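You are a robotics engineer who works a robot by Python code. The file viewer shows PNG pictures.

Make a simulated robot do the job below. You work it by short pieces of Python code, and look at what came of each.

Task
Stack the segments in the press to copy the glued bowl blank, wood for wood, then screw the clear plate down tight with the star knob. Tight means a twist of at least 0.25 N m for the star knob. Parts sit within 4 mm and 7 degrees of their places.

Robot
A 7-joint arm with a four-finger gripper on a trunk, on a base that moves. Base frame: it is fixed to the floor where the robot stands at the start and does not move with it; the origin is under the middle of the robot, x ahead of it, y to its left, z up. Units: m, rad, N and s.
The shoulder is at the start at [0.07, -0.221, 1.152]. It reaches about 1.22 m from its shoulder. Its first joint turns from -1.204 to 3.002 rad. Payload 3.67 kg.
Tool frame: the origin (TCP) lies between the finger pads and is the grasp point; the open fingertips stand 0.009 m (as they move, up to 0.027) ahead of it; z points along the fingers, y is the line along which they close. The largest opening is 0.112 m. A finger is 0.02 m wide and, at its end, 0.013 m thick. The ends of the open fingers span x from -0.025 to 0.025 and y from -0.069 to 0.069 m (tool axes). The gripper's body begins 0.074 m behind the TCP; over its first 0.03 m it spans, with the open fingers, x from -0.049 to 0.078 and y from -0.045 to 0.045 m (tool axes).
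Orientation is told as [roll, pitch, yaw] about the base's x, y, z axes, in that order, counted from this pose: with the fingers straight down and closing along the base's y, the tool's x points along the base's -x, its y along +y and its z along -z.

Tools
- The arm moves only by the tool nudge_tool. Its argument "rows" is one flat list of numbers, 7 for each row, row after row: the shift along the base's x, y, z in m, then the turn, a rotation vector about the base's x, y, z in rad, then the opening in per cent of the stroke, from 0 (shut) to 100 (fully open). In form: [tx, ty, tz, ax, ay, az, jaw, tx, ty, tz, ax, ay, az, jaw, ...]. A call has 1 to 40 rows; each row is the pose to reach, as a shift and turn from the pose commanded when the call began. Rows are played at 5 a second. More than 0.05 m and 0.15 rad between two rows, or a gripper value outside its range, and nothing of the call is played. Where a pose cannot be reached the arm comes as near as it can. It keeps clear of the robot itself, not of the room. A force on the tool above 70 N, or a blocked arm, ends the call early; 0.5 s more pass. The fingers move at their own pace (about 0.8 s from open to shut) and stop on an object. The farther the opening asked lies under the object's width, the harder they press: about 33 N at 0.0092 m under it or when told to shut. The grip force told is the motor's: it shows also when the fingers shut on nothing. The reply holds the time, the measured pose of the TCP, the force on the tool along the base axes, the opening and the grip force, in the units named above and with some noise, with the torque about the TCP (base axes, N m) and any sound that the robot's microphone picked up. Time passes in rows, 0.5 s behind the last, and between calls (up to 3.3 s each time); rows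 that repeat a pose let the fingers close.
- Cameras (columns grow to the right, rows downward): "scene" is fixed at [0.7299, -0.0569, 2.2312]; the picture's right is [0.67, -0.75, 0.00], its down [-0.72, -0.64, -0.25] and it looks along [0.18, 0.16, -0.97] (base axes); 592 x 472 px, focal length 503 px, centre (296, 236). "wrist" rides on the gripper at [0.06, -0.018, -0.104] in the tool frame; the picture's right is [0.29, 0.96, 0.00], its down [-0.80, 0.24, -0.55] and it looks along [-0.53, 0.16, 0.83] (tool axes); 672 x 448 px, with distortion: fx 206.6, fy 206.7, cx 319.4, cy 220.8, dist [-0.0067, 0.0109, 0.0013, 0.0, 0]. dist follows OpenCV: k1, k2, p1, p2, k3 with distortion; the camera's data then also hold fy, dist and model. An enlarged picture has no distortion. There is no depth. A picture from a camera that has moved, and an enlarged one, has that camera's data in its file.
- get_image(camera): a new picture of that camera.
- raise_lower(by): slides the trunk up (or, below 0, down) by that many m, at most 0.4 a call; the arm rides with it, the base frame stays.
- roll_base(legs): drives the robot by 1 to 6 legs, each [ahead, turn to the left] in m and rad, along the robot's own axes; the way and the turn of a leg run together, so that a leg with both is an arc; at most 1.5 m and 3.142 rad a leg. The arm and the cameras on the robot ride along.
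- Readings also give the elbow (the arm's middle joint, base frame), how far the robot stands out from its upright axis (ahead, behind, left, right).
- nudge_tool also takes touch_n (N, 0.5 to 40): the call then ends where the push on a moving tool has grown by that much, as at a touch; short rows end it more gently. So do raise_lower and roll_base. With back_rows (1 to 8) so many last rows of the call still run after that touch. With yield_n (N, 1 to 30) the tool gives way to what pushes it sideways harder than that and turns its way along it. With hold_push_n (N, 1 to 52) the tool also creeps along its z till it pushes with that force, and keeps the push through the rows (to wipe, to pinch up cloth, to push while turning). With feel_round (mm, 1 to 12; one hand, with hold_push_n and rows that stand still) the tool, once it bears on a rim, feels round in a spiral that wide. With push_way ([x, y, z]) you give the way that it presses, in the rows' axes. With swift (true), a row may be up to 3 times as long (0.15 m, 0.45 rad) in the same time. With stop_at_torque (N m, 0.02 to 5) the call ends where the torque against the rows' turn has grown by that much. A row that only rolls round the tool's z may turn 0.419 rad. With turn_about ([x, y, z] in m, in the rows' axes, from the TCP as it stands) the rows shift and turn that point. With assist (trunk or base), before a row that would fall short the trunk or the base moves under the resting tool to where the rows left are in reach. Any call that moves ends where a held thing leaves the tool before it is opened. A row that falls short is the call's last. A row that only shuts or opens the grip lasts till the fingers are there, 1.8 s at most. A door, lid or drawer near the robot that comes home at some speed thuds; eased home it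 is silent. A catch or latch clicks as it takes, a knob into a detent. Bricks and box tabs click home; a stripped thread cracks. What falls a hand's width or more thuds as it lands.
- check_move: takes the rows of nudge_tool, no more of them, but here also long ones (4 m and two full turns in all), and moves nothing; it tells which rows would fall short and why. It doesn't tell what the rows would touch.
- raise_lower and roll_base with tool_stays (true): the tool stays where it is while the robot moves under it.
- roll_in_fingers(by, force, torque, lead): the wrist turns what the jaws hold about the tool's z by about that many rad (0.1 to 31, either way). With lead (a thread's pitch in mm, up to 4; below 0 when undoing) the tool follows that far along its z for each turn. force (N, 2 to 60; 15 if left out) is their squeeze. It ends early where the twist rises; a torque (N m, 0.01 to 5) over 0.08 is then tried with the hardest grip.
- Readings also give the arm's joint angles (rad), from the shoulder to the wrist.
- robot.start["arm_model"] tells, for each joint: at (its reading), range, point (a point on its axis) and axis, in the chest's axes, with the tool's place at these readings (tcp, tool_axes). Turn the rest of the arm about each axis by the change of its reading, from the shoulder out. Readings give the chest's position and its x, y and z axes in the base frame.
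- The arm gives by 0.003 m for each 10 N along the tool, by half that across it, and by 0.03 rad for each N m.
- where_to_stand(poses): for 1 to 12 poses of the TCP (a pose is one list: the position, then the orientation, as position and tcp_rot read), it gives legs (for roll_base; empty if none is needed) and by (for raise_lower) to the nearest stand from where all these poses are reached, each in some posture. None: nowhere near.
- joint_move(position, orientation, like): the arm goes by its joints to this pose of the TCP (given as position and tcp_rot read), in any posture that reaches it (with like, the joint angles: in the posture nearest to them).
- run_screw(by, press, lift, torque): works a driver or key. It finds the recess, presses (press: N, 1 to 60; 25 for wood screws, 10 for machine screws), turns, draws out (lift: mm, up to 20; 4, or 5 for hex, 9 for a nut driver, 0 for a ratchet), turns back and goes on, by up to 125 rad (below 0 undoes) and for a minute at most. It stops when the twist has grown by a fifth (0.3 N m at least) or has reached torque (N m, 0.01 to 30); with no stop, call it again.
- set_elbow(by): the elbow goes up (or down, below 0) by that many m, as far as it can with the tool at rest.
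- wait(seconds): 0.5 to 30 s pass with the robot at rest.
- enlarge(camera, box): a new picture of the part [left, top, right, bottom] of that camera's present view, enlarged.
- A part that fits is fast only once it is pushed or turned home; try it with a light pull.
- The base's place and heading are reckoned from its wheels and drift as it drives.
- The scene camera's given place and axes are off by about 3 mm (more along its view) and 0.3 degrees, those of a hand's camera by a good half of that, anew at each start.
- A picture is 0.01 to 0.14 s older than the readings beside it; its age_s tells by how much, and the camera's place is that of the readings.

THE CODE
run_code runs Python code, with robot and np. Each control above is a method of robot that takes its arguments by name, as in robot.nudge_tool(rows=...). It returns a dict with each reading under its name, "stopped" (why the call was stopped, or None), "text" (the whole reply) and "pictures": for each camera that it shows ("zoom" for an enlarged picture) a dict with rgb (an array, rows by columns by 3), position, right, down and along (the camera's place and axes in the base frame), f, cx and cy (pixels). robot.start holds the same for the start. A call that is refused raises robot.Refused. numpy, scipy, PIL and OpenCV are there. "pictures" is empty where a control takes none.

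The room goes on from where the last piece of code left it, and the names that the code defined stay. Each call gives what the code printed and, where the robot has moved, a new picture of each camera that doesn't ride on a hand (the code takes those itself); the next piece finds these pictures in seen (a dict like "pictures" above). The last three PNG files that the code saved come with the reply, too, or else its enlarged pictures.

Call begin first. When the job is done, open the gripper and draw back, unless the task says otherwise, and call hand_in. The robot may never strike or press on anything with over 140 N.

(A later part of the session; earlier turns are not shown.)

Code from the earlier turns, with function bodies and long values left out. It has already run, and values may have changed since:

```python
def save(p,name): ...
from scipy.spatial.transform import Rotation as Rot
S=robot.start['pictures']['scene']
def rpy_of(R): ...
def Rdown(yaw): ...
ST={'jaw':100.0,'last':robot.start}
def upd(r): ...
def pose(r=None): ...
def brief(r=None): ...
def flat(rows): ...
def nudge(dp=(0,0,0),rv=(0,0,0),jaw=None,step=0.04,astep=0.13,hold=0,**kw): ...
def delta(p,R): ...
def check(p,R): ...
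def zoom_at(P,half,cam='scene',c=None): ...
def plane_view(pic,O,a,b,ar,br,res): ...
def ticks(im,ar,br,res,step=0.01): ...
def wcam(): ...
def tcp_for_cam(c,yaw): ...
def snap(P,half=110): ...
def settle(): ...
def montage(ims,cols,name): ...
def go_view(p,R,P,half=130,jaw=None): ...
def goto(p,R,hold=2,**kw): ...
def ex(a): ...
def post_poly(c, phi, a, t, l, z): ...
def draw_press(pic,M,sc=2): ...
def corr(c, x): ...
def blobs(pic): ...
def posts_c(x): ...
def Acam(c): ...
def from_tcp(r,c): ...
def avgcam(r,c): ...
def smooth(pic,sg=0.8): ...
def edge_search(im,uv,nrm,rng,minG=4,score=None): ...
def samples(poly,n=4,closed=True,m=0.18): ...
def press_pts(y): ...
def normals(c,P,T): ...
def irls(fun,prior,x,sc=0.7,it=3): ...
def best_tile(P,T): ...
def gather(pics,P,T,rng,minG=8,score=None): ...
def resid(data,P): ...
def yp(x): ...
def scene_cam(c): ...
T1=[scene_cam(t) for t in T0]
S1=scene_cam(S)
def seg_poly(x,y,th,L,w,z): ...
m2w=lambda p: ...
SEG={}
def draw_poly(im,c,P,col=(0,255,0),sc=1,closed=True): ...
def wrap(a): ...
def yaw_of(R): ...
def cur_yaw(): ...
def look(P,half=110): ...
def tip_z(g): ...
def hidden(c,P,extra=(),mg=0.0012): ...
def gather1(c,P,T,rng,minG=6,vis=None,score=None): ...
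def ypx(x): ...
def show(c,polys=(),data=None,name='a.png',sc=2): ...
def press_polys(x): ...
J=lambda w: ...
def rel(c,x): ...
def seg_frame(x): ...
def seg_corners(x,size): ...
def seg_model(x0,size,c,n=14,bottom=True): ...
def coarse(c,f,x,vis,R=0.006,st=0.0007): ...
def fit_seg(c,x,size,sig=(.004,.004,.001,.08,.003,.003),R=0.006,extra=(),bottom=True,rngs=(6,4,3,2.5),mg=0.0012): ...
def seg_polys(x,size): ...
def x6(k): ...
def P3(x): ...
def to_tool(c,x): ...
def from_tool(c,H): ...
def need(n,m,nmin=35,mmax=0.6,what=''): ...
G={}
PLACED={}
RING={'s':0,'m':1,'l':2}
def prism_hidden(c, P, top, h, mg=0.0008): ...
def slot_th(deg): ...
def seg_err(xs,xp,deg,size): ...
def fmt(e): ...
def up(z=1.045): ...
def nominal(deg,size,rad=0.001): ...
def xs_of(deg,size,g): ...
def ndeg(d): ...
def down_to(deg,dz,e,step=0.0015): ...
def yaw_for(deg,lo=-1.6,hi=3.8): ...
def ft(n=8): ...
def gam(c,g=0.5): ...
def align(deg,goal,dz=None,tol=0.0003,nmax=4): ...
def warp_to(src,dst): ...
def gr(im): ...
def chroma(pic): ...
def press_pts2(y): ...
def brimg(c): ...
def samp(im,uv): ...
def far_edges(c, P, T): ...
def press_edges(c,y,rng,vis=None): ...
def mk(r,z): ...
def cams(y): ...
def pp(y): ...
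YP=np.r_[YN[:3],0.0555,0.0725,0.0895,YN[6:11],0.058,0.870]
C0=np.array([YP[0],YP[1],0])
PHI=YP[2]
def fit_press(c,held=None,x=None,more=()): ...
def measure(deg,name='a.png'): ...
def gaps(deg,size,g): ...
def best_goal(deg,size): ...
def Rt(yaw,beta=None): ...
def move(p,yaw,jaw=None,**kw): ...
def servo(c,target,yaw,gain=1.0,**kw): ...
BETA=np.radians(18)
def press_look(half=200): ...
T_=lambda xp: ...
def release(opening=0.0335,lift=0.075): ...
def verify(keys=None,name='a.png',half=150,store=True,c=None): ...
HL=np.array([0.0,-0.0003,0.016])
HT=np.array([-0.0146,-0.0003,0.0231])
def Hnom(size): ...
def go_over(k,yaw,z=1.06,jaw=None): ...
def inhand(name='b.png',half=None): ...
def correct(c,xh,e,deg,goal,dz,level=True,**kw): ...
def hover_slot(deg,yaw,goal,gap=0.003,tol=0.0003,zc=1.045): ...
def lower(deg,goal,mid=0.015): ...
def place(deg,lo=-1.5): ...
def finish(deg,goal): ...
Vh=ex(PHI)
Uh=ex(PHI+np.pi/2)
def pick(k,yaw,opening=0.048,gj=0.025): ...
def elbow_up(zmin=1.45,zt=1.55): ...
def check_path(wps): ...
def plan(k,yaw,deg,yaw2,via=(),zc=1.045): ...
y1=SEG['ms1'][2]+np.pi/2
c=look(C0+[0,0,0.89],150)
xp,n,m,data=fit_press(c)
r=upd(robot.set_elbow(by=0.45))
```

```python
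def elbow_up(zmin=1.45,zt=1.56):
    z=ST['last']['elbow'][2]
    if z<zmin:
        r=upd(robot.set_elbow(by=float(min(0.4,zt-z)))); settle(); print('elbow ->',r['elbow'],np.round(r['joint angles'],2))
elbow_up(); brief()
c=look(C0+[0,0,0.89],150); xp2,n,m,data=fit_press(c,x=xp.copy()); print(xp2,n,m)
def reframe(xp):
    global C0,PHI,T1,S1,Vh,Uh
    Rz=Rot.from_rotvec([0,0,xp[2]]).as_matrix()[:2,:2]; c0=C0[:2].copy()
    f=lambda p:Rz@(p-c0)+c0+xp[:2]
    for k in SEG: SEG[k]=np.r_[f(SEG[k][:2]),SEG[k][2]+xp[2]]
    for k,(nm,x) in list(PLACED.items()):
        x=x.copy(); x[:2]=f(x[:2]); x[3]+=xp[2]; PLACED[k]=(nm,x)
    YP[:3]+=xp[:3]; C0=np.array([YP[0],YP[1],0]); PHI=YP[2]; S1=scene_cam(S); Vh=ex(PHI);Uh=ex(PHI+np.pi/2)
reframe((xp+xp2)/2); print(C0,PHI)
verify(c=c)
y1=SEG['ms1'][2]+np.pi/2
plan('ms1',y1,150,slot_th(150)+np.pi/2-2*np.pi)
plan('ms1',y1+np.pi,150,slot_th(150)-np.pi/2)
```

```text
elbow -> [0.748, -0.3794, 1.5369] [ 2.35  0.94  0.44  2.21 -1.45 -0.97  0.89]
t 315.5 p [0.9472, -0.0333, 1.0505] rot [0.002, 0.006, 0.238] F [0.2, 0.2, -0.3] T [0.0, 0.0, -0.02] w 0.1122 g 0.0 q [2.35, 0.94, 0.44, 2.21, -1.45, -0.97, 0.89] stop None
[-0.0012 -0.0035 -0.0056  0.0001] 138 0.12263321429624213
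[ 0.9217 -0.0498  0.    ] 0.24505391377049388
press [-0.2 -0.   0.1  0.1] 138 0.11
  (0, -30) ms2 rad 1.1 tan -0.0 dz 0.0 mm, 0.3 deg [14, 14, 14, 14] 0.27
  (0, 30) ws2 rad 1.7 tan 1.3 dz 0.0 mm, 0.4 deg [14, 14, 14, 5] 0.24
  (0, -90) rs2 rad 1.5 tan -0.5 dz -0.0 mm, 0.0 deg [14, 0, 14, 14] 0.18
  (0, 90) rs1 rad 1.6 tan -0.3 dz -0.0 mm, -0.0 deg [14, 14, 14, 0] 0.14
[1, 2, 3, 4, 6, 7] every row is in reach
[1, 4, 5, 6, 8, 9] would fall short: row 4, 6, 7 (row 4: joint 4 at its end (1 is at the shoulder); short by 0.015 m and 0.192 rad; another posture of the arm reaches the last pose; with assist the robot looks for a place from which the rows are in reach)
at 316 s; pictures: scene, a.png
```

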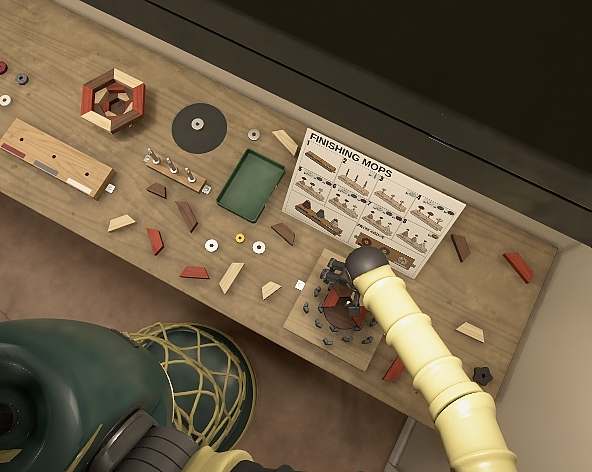

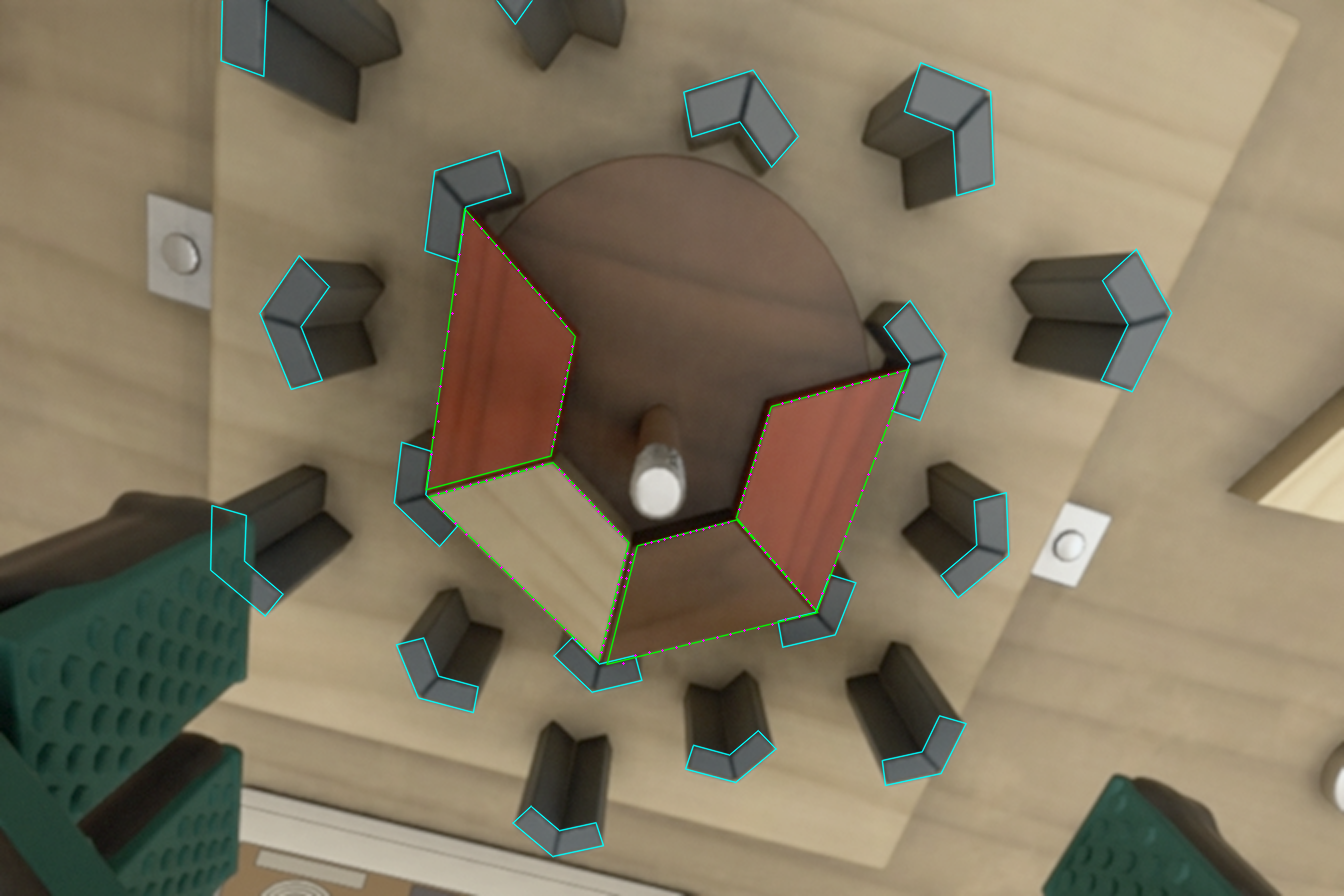

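```python
go_over('ms1',y1,1.045); pick('ms1',y1); up(1.045); print(ST['last']['elbow'])
place(150,lo=-2.2);
```

```text
over ms1 elbow [0.8485, -0.2455, 1.5615] q [ 2.18  0.64  0.65  2.31 -1.12 -0.86  1.5 ]
t 319.9 p [0.8168, 0.1369, 0.9524] rot [-0.002, 0.316, -0.184] F [0.6, 0.7, 0.7] T [0.0, 0.0, -0.01] w 0.0481 g 0.1 q [2.02, 0.57, 0.58, 2.25, -1.27, -0.73, 1.55] stop None
elbow [0.8927, -0.2054, 1.509]
hover [ 0.8219  0.1368  0.8601 -1.759 ] 56 0.46 off [ 1.5 -1.7 65.1]
low [ 0.822   0.1373  0.8601 -1.7623] 56 0.38 off [-0.1 -0.2 18. ]
down [ 0.8215  0.1371  0.86   -1.7651] 48 0.32 off [ 0.4  0.7 -0. ]
t 324.9 p [0.8153, 0.1398, 0.8865] rot [0.001, 0.313, -0.19] F [-0.1, 0.2, 0.1] T [0.03, -0.01, -0.02] w 0.0304 g 14.2 q [1.92, 0.51, 0.54, 2.2, -1.35, -0.64, 1.59] stop None
H0 [-14.3  -0.3  23.2]
hand [-13.9  -0.4  23.3] yaw 0.0 tilt [ 0.   -0.02] 34 0.37
[0.8477, -0.2438, 1.5593]
goal [ 0.3 -0.2] -0.0 gaps [1.2 1.2 1.2 1.5 0.7 0.7 1.1 1.1]
elbow [0.7053, -0.3384, 1.6398]
hand [-13.8  -0.7  23.2] yaw -0.03 tilt [-0.01  0.05] 36 0.44
t 336.2 p [0.8866, -0.0344, 0.952] rot [0.001, 0.317, -1.848] F [0.6, 0.6, -0.2] T [0.0, -0.02, -0.03] w 0.0304 g 14.2 q [2.33, 0.45, -0.15, 2.31, -1.16, 0.14, 2.72] stop None
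   rad -0.3 tan 1.6 dz 35.3 mm, 0.0 deg | tilt [ 0.  -0.1] press [-0.5  0.4 -0.5  0.4] 93 0.17
   rad 0.6 tan 0.1 dz 23.2 mm, -0.1 deg | tilt [ 0.1 -0.1] press [-1.2  0.7  0.7  0.2] 90 0.22
   rad 0.6 tan 0.1 dz 23.2 mm, -0.0 deg | tilt [ 0.1 -0.1] press [-1.2  0.7  0.5  0.2] 90 0.21
   rad 1.0 tan -0.6 dz 14.8 mm, -0.1 deg | tilt [0.1 0.1] press [-0.8  0.1  1.1  0.1] 85 0.15
   rad 0.8 tan -0.2 dz 3.0 mm, -0.1 deg | tilt [0.1 0.1] press [-1.   0.6  2.2  0.8] 83 0.2
t 342.2 p [0.8835, -0.032, 0.9192] rot [0.002, 0.314, -1.848] F [0.5, 0.5, 0.4] T [0.02, 0.02, 0.03] w 0.0304 g 14.7 q [2.24, 0.41, -0.15, 2.28, -1.05, 0.21, 2.62] stop stopped in row 4: the force on the tool changed by as much as was asked; the commanded pose now lies on the row's line, as far along as the tool got
   rad 1.0 tan -0.3 dz 1.9 mm, -0.1 deg | tilt [0.1 0.1] press [-0.9  0.1  1.7  0.4] 82 0.18
released 0.0335 [0.1, 0.06, 0.31]
t 346.7 p [0.8854, -0.0317, 0.9944] rot [-0.002, 0.31, -1.85] F [0.3, -0.6, -0.4] T [-0.02, 0.0, 0.0] w 0.0335 g 0.0 q [2.45, 0.55, -0.12, 2.35, -1.01, -0.02, 2.55] stop None
press [-0.3  1.   0.1  0.8] 76 0.13
  (0, -30) ms2 rad 1.1 tan -0.0 dz 0.0 mm, 0.3 deg [0, 0, 0, 0] 9
  (0, 30) ws2 rad 1.7 tan 1.3 dz -0.0 mm, -0.4 deg [14, 7, 0, 0] 0.2
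  (0, -90) rs2 rad 1.5 tan -0.5 dz 0.0 mm, 0.0 deg [0, 0, 0, 0] 9
  (0, 90) rs1 rad 1.4 tan 0.3 dz 0.0 mm, -0.4 deg [14, 13, 13, 7] 0.33
  (0, 150) ms1 rad 0.2 tan 0.1 dz 0.0 mm, -0.1 deg [0, 14, 14, 0] 0.05
at 347 s; pictures: scene, b.png, a.png
```

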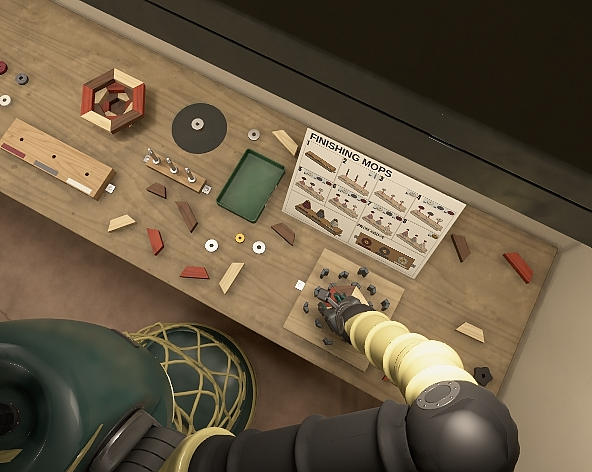

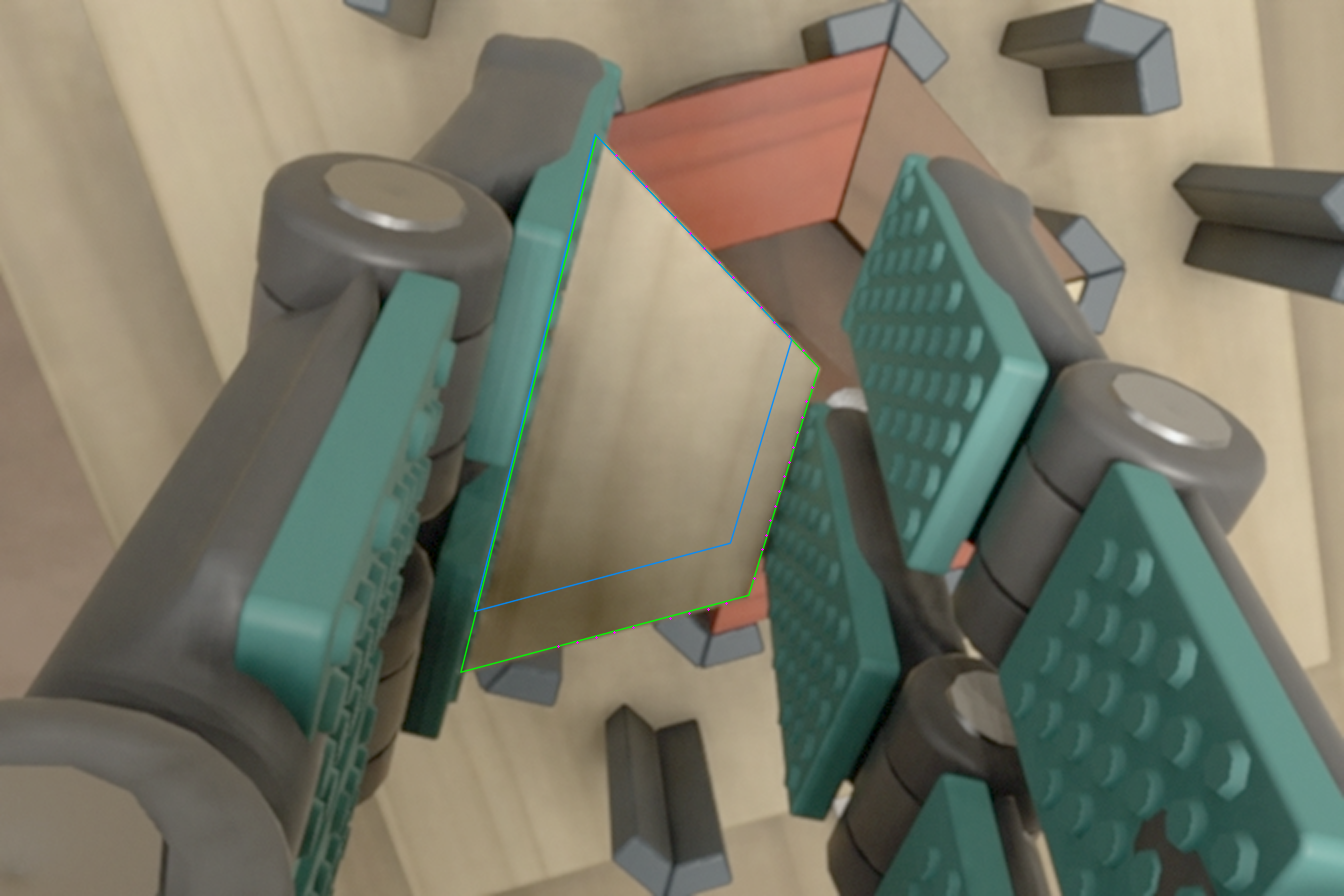

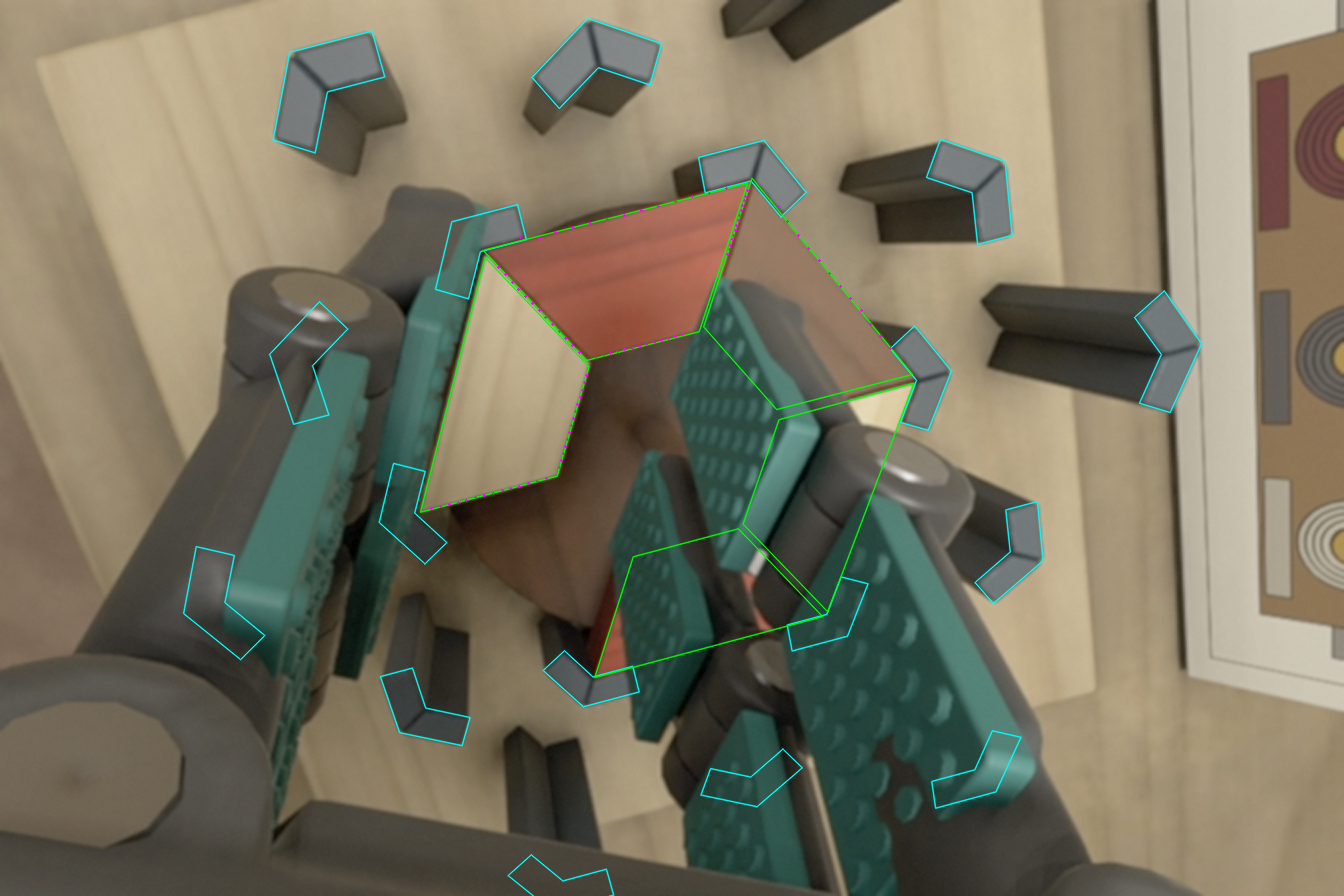

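```python
def tool_err(c,xp,deg,size):
    th=slot_th(deg); d=c['tp']+c['tR']@Hnom(size)-P3(xs_of(deg,size,(0,0,0)))-np.r_[xp[:2],xp[3]]
    return np.array([d@ex(th),d@ex(th+np.pi/2),d[2]])
def seat(deg,size,tan=0.0,fmax=1.6,nmax=5):
    th=slot_th(deg)
    for i in range(nmax):
        r=nudge(ex(th)*0.0005,hold=3); f=-np.array(r['mean force'])@ex(th)
        c,xp,data=press_look(); e=tool_err(c,xp,deg,size); print('  seat f=%.1f'%f,(e*1000).round(1))
        if f>fmax or e[0]>0.0022: break
    return e
def reseat(deg,size,yaw):
    key=(RING[size],ndeg(deg)); xg=PLACED[key][1]; ST['beta']=0.0 if size=='l' else BETA
    tgt=P3(xg)+ex(slot_th(deg))*0.0006-Rt(yaw)@Hnom(size)
    r=move(tgt+[0,0,0.016],yaw,jaw=J(0.0345),touch_n=6,step=0.008); assert not r['stopped'],r['text']
    for z,g in((0.011,0.8),(0.0012,0.5)):
        c,xp,data=press_look(); r=servo(c,tgt+np.r_[xp[:2],xp[3]+z],yaw,gain=g,step=0.0015,touch_n=4.5); print(r['stopped'],r['force'])
    c,xp,data=press_look(); e=tool_err(c,xp,deg,size); print(e*1000); assert e[2]<0.004
    r=nudge(jaw=J(0.025),hold=2); brief()
    e=seat(deg,size); release(0.0335)
    PLACED[key]=(PLACED[key][0],xs_of(deg,size,(0.0012,seg_err(xg,np.zeros(4),deg,size)[1],0)))
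    verify([key])
reseat(150,'s',slot_th(150)+np.pi/2-2*np.pi)
```

```text
press [-1.1  1.5  0.5  0.9] 86 0.18
None [0.1, -0.8, 0.3]
press [-0.8  0.3  0.8  1.1] 85 0.17
None [0.0, 0.0, -0.3]
press [-0.7  0.5  1.4  0.5] 85 0.24
[1.3036 0.6505 0.9579]
t 354.4 p [0.8837, -0.0319, 0.9185] rot [0.001, 0.314, -1.848] F [0.5, -0.4, 1.2] T [0.01, 0.04, -0.03] w 0.03 g 12.6 q [2.24, 0.44, -0.14, 2.28, -1.0, 0.19, 2.56] stop None
press [-0.9  0.   1.6  0.9] 80 0.16
  seat f=-0.0 [0.9 0.3 1.1]
press [-0.9  0.   1.6  0.9] 81 0.16
  seat f=0.0 [1.4 0.  0.9]
press [-0.5 -0.1  1.9  0.2] 82 0.21
  seat f=1.5 [1.6 0.3 1. ]
press [-0.5 -0.1  1.6  0.2] 80 0.19
  seat f=2.0 [1.7 0.3 1. ]
released 0.0333 [0.6, -0.06, 0.08]
t 362.2 p [0.8823, -0.0308, 0.9935] rot [-0.004, 0.306, -1.851] F [0.0, 0.1, 0.7] T [0.04, 0.01, -0.02] w 0.0333 g 0.1 q [2.45, 0.53, -0.12, 2.35, -0.99, -0.01, 2.53] stop None
press [-1.4  1.  -1.   0.7] 90 0.13
  (0, 150) ms1 rad 1.4 tan 0.6 dz 0.0 mm, 0.0 deg [0, 14, 14, 0] 0.08
at 362 s; pictures: scene, a.png
```

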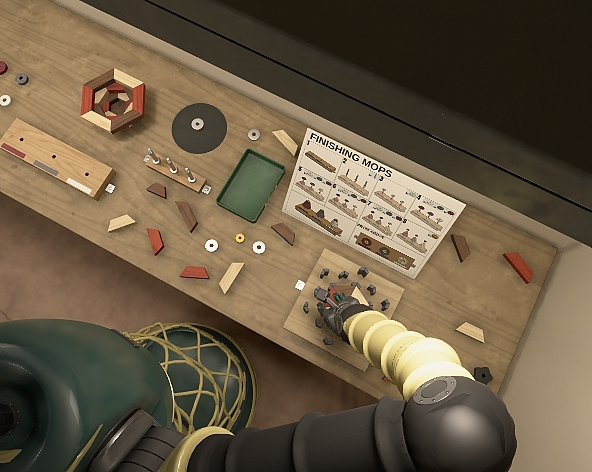

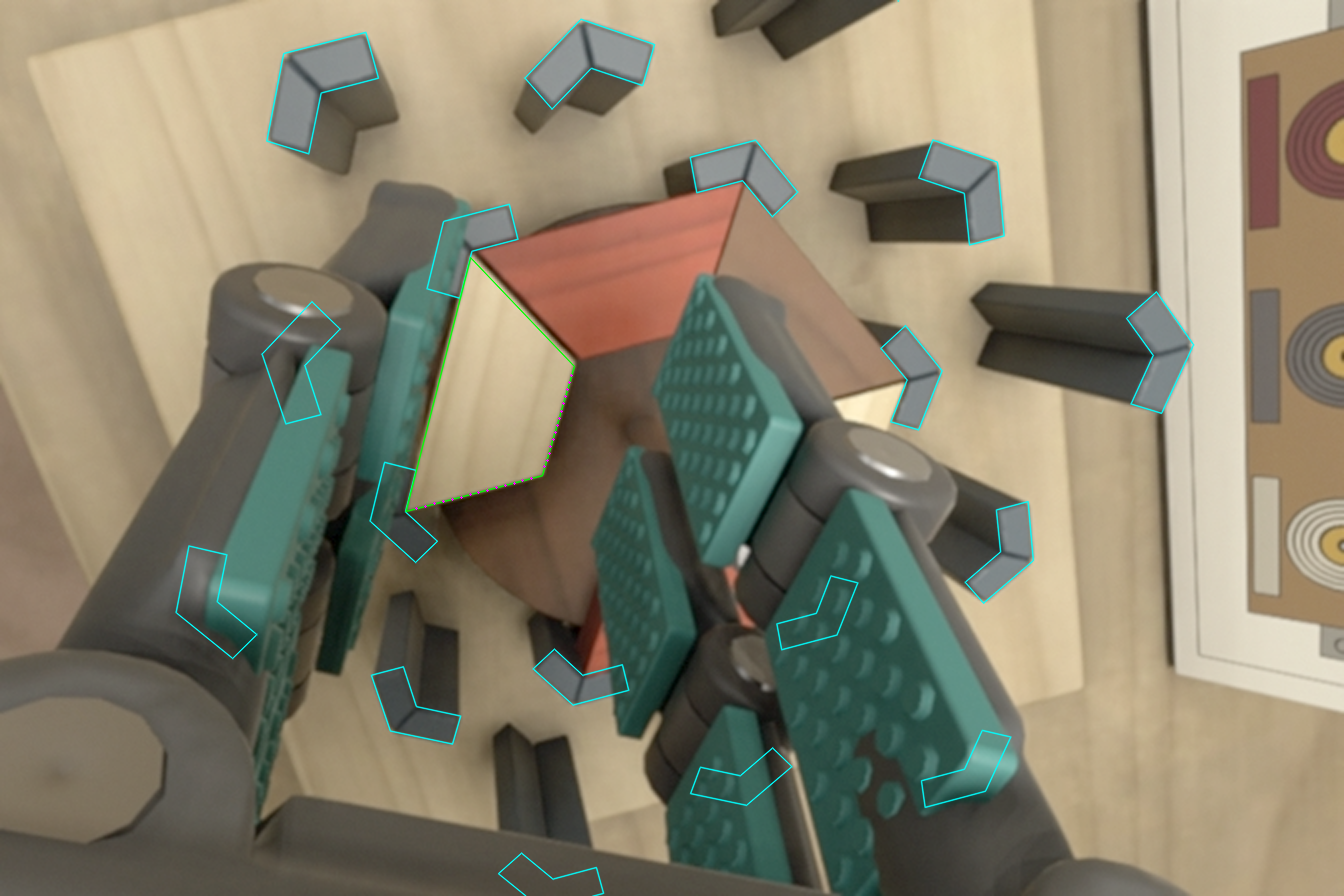

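```python
def lower(deg,goal,mid=0.015):
    size=G['size']; both=all((RING[size],ndeg(deg+60*s)) in PLACED for s in(1,-1))
    c,xh,xp,e=measure(deg)
    ok,c,xh,e=down_to(deg,mid,e,0.0012)
    if not ok: raise RuntimeError('blocked on the way in')
    r=nudge([0,0,0.0035-e[2]],step=0.002,touch_n=6,hold=2); c,xh,xp,e=measure(deg)
    if r['stopped']: raise RuntimeError('blocked lower down '+str(r['force']))
    if not both and max(abs(e[0]-0.0012),abs(e[1]-goal[1]*0.5))>0.0004:
        r=correct(c,xh,e,deg,(0.0012,goal[1]*0.5,0),0,level=False); print(r['mean force']); c,xh,xp,e=measure(deg)
    r=nudge([0,0,-e[2]-0.002],step=0.0007,touch_n=3,hold=2); c,xh,xp,e=measure(deg)
    if abs(e[2])>0.0025: raise RuntimeError('not down')
    if not both:
        th=slot_th(deg); nudge([0,0,0.0003],hold=1)
        for i in range(4):
            r=nudge(ex(th)*0.0005,hold=3); f=-np.array(r['mean force'])@ex(th); c,xh,xp,e=measure(deg); print('    seat f=%.1f'%f)
            if f>1.3 or e[0]>0.0019: break
    brief()
    return e
y1=SEG['ws1'][2]+np.pi/2
plan('ws1',y1,-150,slot_th(-150)+np.pi/2)
up(1.045); go_over('ws1',y1,1.05); G['careful']=True; pick('ws1',y1,0.046); G['careful']=False; up(1.05); print(ST['last']['elbow'])
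```

```text
[1, 2, 3, 4, 5, 6] every row is in reach
over ws1 elbow [0.8127, 0.2101, 1.6322] q [ 2.25 -0.26  0.78  1.85 -0.54 -0.34  2.58]
t 371.6 p [0.8186, 0.579, 0.9516] rot [0.001, 0.316, -1.257] F [0.3, -0.5, 0.5] T [-0.01, 0.0, 0.0] w 0.0463 g 0.1 q [2.12, -0.35, 0.68, 1.8, -0.56, -0.22, 2.57] stop None
elbow [0.8289, 0.2521, 1.5691]
hover [ 0.8197  0.5741  0.8599 -2.816 ] 56 0.59 off [ 1.6 -2.4 65.1]
low [ 0.8204  0.5734  0.86   -2.828 ] 56 0.23 off [-0.7  0.1 19.1]
down [ 0.8185  0.5745  0.86   -2.8284] 45 0.33 off [ 1.  -0.6 -1.2]
t 376.6 p [0.8174, 0.5819, 0.8852] rot [-0.002, 0.316, -1.258] F [-0.2, 0.9, 0.1] T [0.01, -0.02, -0.02] w 0.0301 g 13.2 q [2.02, -0.41, 0.61, 1.74, -0.6, -0.17, 2.58] stop None
H0 [-13.5  -0.3  22.2]
hand [-14.3  -0.3  21.9] yaw -0.05 tilt [ 0. -0.] 23 0.09
[0.812, 0.2096, 1.6314]
at 380 s; pictures: scene, a.png, b.png
```

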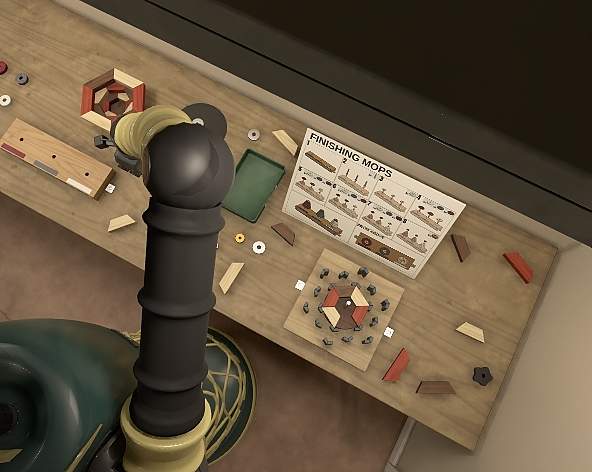

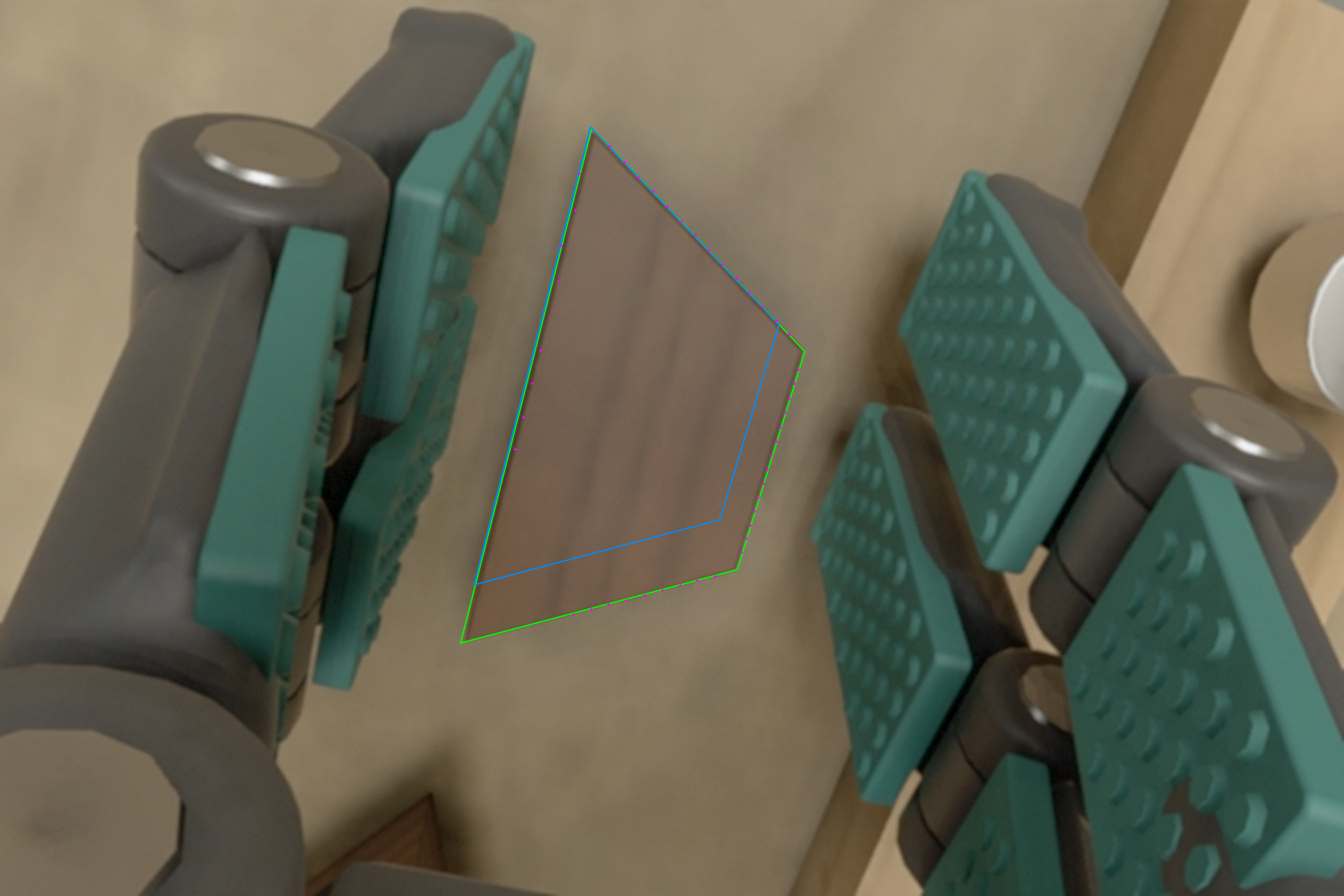

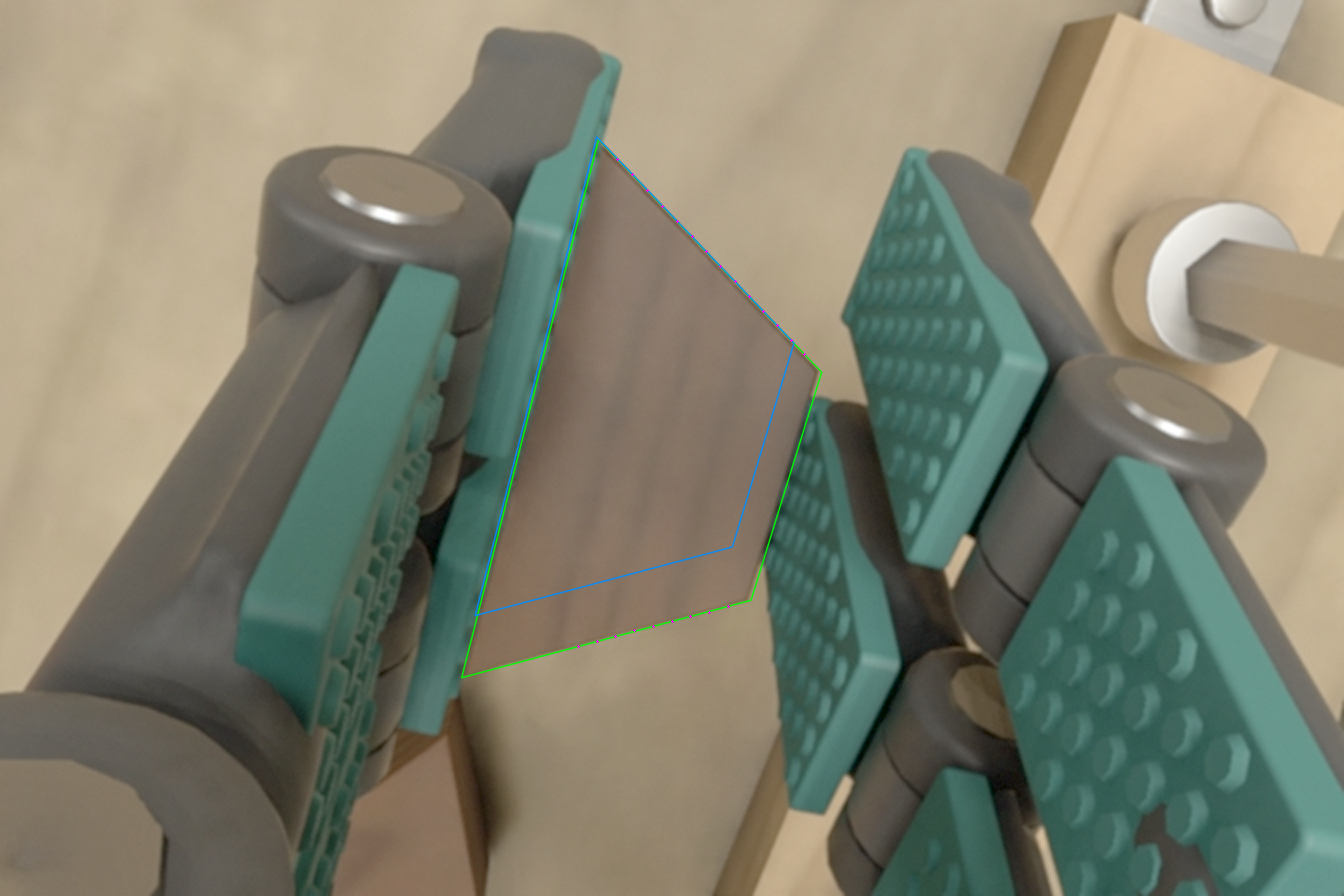

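```python
move([0.90,0.2,1.05],-0.9); print(ST['last']['elbow'])
place(-150,lo=-2.0);
```

```text
[0.8563, -0.166, 1.6151]
goal [0.8 0.1] 0.0 gaps [0.7 0.7 1.2 1.  0.7 0.7 0.7 0.7]
elbow [0.6951, -0.3997, 1.5663]
hand [-14.  -0.  22.] yaw -0.05 tilt [0. 0.] 17 0.06
t 390.6 p [0.8891, -0.0742, 0.9509] rot [0.003, 0.31, -0.8] F [0.3, 0.4, 0.3] T [0.01, -0.01, -0.02] w 0.0301 g 13.2 q [2.31, 0.94, 0.16, 2.15, -1.12, -0.68, 1.5] stop None
   rad 1.5 tan 2.1 dz 34.9 mm, 0.0 deg | tilt [0.1 0.3] press [-0.4  0.1  0.4  0.8] 94 0.14
   rad 1.3 tan 1.0 dz 22.9 mm, 0.1 deg | tilt [-0.  -0.2] press [-0.4 -0.7 -0.1  0.5] 92 0.17
   rad 0.6 tan 0.2 dz 23.1 mm, 0.1 deg | tilt [ 0.  -0.2] press [-0.4  0.2  0.4  0.8] 90 0.15
   rad 0.6 tan 0.2 dz 23.1 mm, 0.1 deg | tilt [ 0.  -0.2] press [-0.4  0.2  0.3  0.8] 90 0.15
   rad 0.7 tan 0.1 dz 14.8 mm, 0.1 deg | tilt [-0.4  0.1] press [-2.2 -0.7  0.5  0.7] 90 0.2
   rad 1.1 tan -0.1 dz 4.1 mm, 0.1 deg | tilt [-0.4  0.1] press [-1.9  0.5  0.5 -0.1] 87 0.2
   rad 1.2 tan -0.1 dz 1.9 mm, 0.1 deg | tilt [-0.3  0.1] press [-0.5  0.4  1.1  0.6] 82 0.17
t 397.8 p [0.8875, -0.0724, 0.918] rot [-0.007, 0.315, -0.801] F [-0.7, 2.5, 1.9] T [0.1, 0.01, 0.04] w 0.0301 g 13.1 q [2.22, 0.92, 0.18, 2.13, -1.14, -0.63, 1.51] stop stopped in row 5: the force on the tool changed by as much as was asked; the commanded pose now lies on the row's line, as far along as the tool got
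released 0.0334 [-0.51, 0.27, 0.57]
t 401.8 p [0.8875, -0.0713, 0.9927] rot [-0.007, 0.316, -0.8] F [0.0, -0.4, 0.8] T [-0.01, 0.04, 0.01] w 0.0334 g 0.1 q [2.42, 0.95, 0.15, 2.18, -1.07, -0.76, 1.49] stop None
press [-1.2  0.7  0.7  0.8] 76 0.13
  (0, -30) ms2 rad 1.1 tan -0.0 dz 0.0 mm, 0.3 deg [0, 0, 0, 0] 9
  (0, 30) ws2 rad 1.7 tan 1.3 dz 0.0 mm, 0.3 deg [0, 0, 0, 0] 9
  (0, -90) rs2 rad 1.7 tan 0.4 dz -0.0 mm, -0.1 deg [8, 0, 9, 14] 0.15
  (0, 90) rs1 rad 1.5 tan 1.3 dz -0.0 mm, -0.4 deg [14, 7, 0, 0] 0.1
  (0, 150) ms1 rad 1.5 tan 0.3 dz 0.0 mm, 0.1 deg [14, 14, 12, 6] 0.13
  (0, -150) ws1 rad 1.7 tan -1.5 dz -0.0 mm, 0.2 deg [0, 0, 14, 13] 0.08
at 402 s; pictures: scene, b.png, a.png
```

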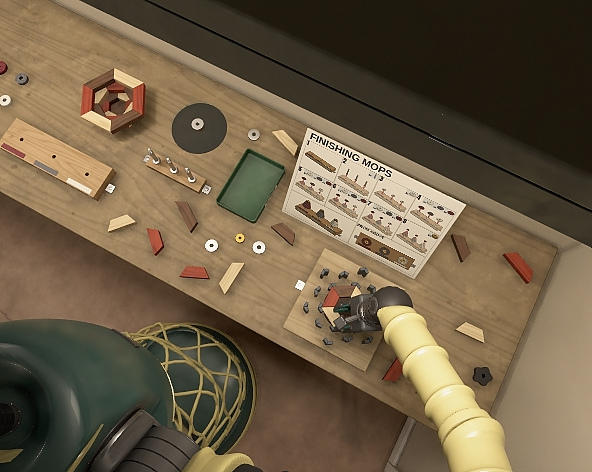

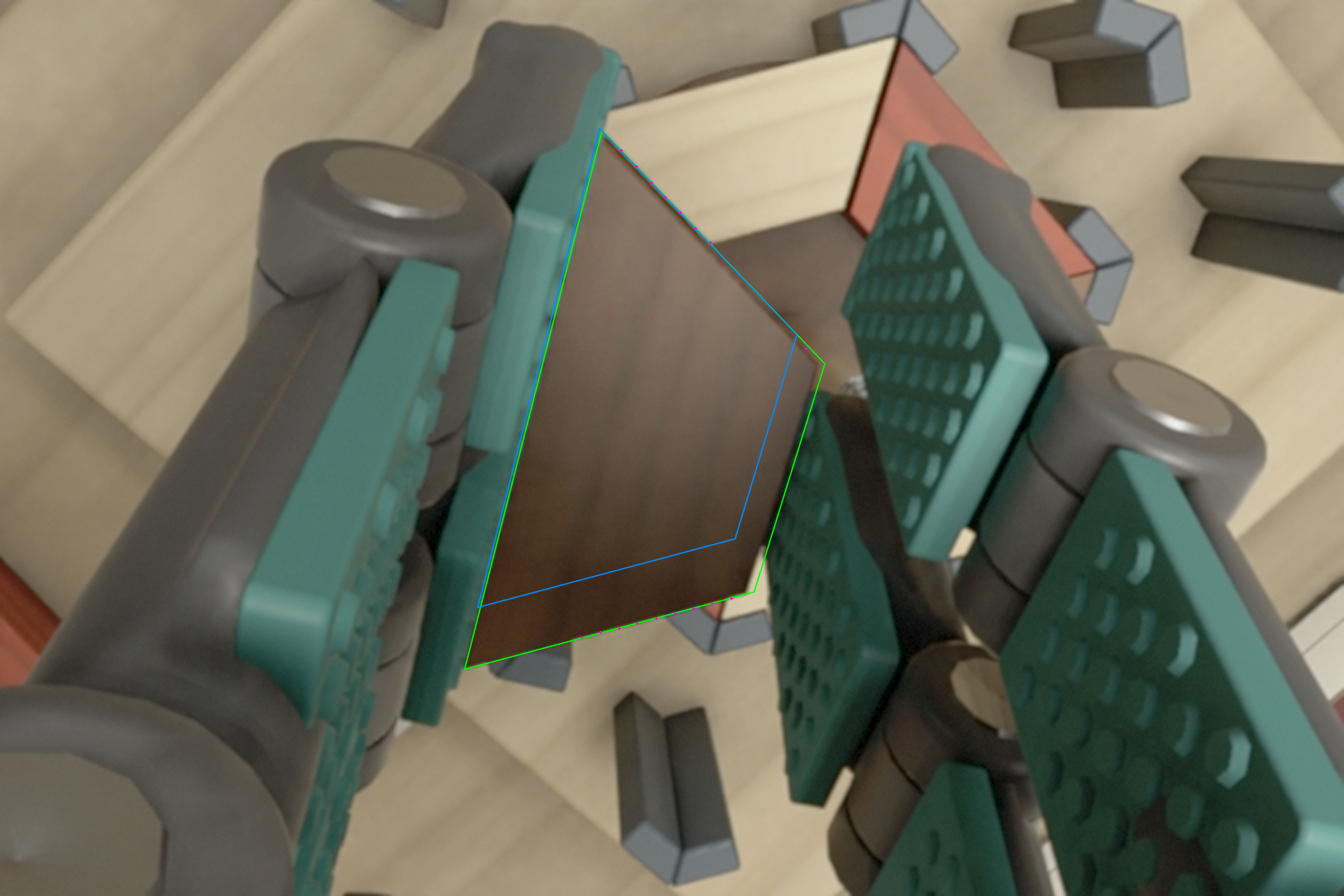

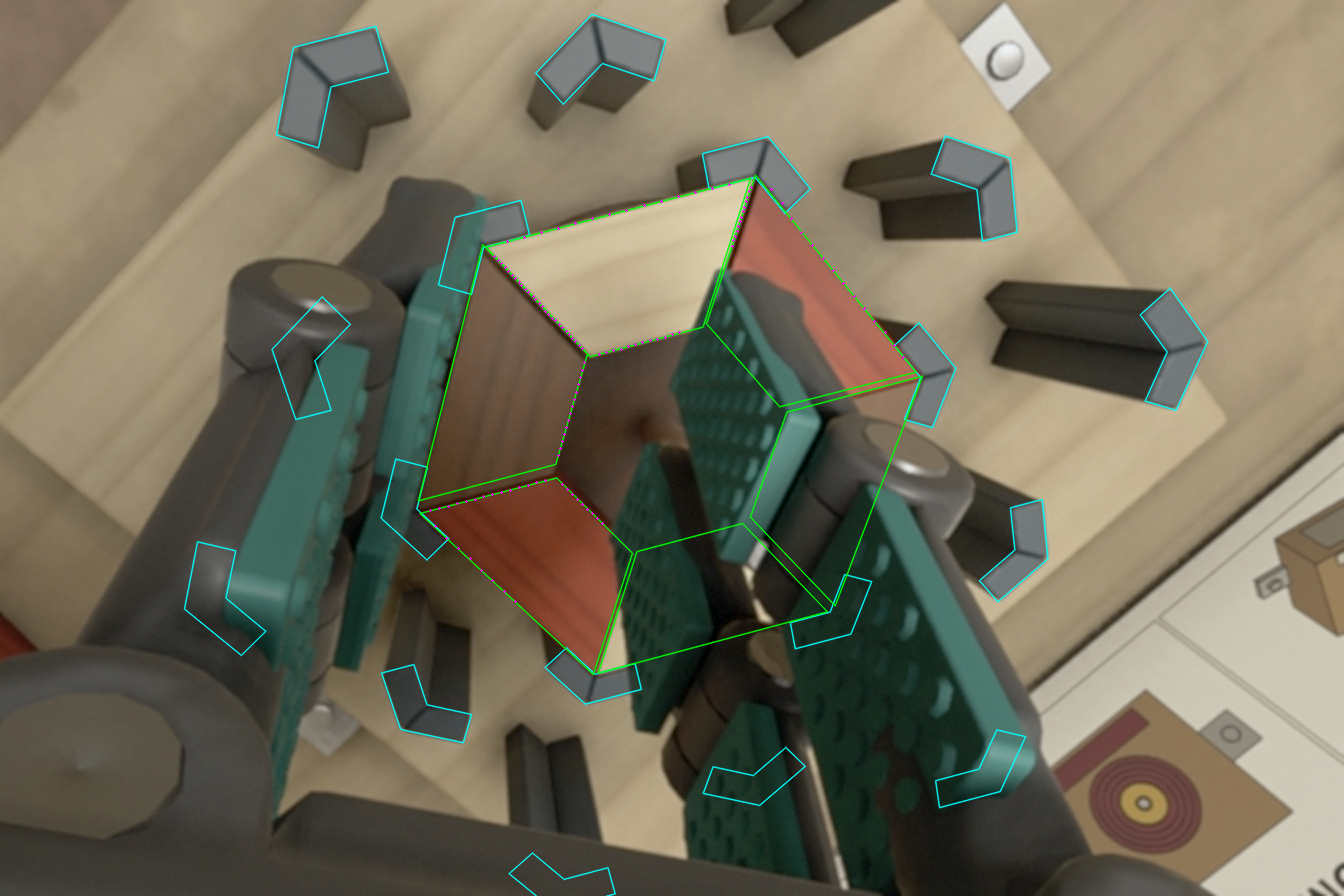

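```python
YPAD=-0.00055; HT[1]=YPAD; HL[1]=YPAD
def inhand(name='b.png',half=None):
    size=G['size']; p,R=pose()
    c=look(p+R@G['H'][0],half or{'s':105,'m':135,'l':160}[size])
    H0=G['H0']; x0=from_tool(c,H0); f=seg_model(x0,size,c)
    Hof=lambda d:(H0[0]+d[:3],Rot.from_rotvec(d[3:]).as_matrix()@H0[1])
    g=lambda d:f(from_tool(c,Hof(d)))
    d=np.zeros(6); sc=max(1,c['f']/700); vis=~hidden(c,g(d)[0],(),0.0003)
    for rng in(5,3,2,2):
        P,T=g(d); data=gather1(c,P,T,rng*sc,3,vis)
        d,rr=irls(lambda d:resid(data,g(d)[0])/sc,lambda d:d/np.array([.001,.0001,.0002,.001,.003,.003]),d,it=2)
    H=Hof(d); n=len(rr); m=np.median(np.abs(rr)); print('hand',(H[0]*1000).round(1),np.degrees(d[3:]).round(2),n,round(m,2))
    show(gam(c,0.6),seg_polys(from_tool(c,H),size),data,name); need(n,m,12,1.2,'hand'); G['H']=H
    return H
ST['beta']=0.0
move([C0[0]+0.03,C0[1]+0.018,1.04],0.0,jaw=100)
c,E=verify(half=130,store=False); save(c,'raw.png')
y1=SEG['mm2'][2]-np.pi/2+2*np.pi
plan('mm2',y1,60,slot_th(60)-np.pi/2)
go_over('mm2',y1,1.05,J(0.048)); w=wcam(); save(w,'b.png')
```

```text
press [-1.   0.  -0.5  0.2] 119 0.11
  (0, -30) ms2 rad 1.0 tan -0.0 dz 0.0 mm, 0.3 deg [14, 14, 14, 14] 0.34
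  (0, 30) ws2 rad 1.7 tan 1.0 dz 0.0 mm, 0.4 deg [14, 14, 14, 11] 0.47
  (0, -90) rs2 rad 1.6 tan 0.3 dz 0.0 mm, 0.2 deg [14, 14, 14, 14] 0.31
  (0, 90) rs1 rad 1.6 tan -0.5 dz 0.0 mm, -0.1 deg [14, 14, 14, 14] 0.21
  (0, 150) ms1 rad 1.4 tan -0.1 dz 0.1 mm, 0.1 deg [14, 14, 14, 14] 0.4
  (0, -150) ws1 rad 1.4 tan -1.4 dz -0.1 mm, -0.1 deg [14, 0, 14, 14] 0.51
[1, 3, 4, 5, 8, 9] every row is in reach
over mm2 elbow [0.7026, -0.4226, 1.5156] q [ 2.44  1.05  0.2   1.73 -1.57 -1.06 -1.23]
at 408 s; pictures: scene, a.png, raw.png, b.png
```

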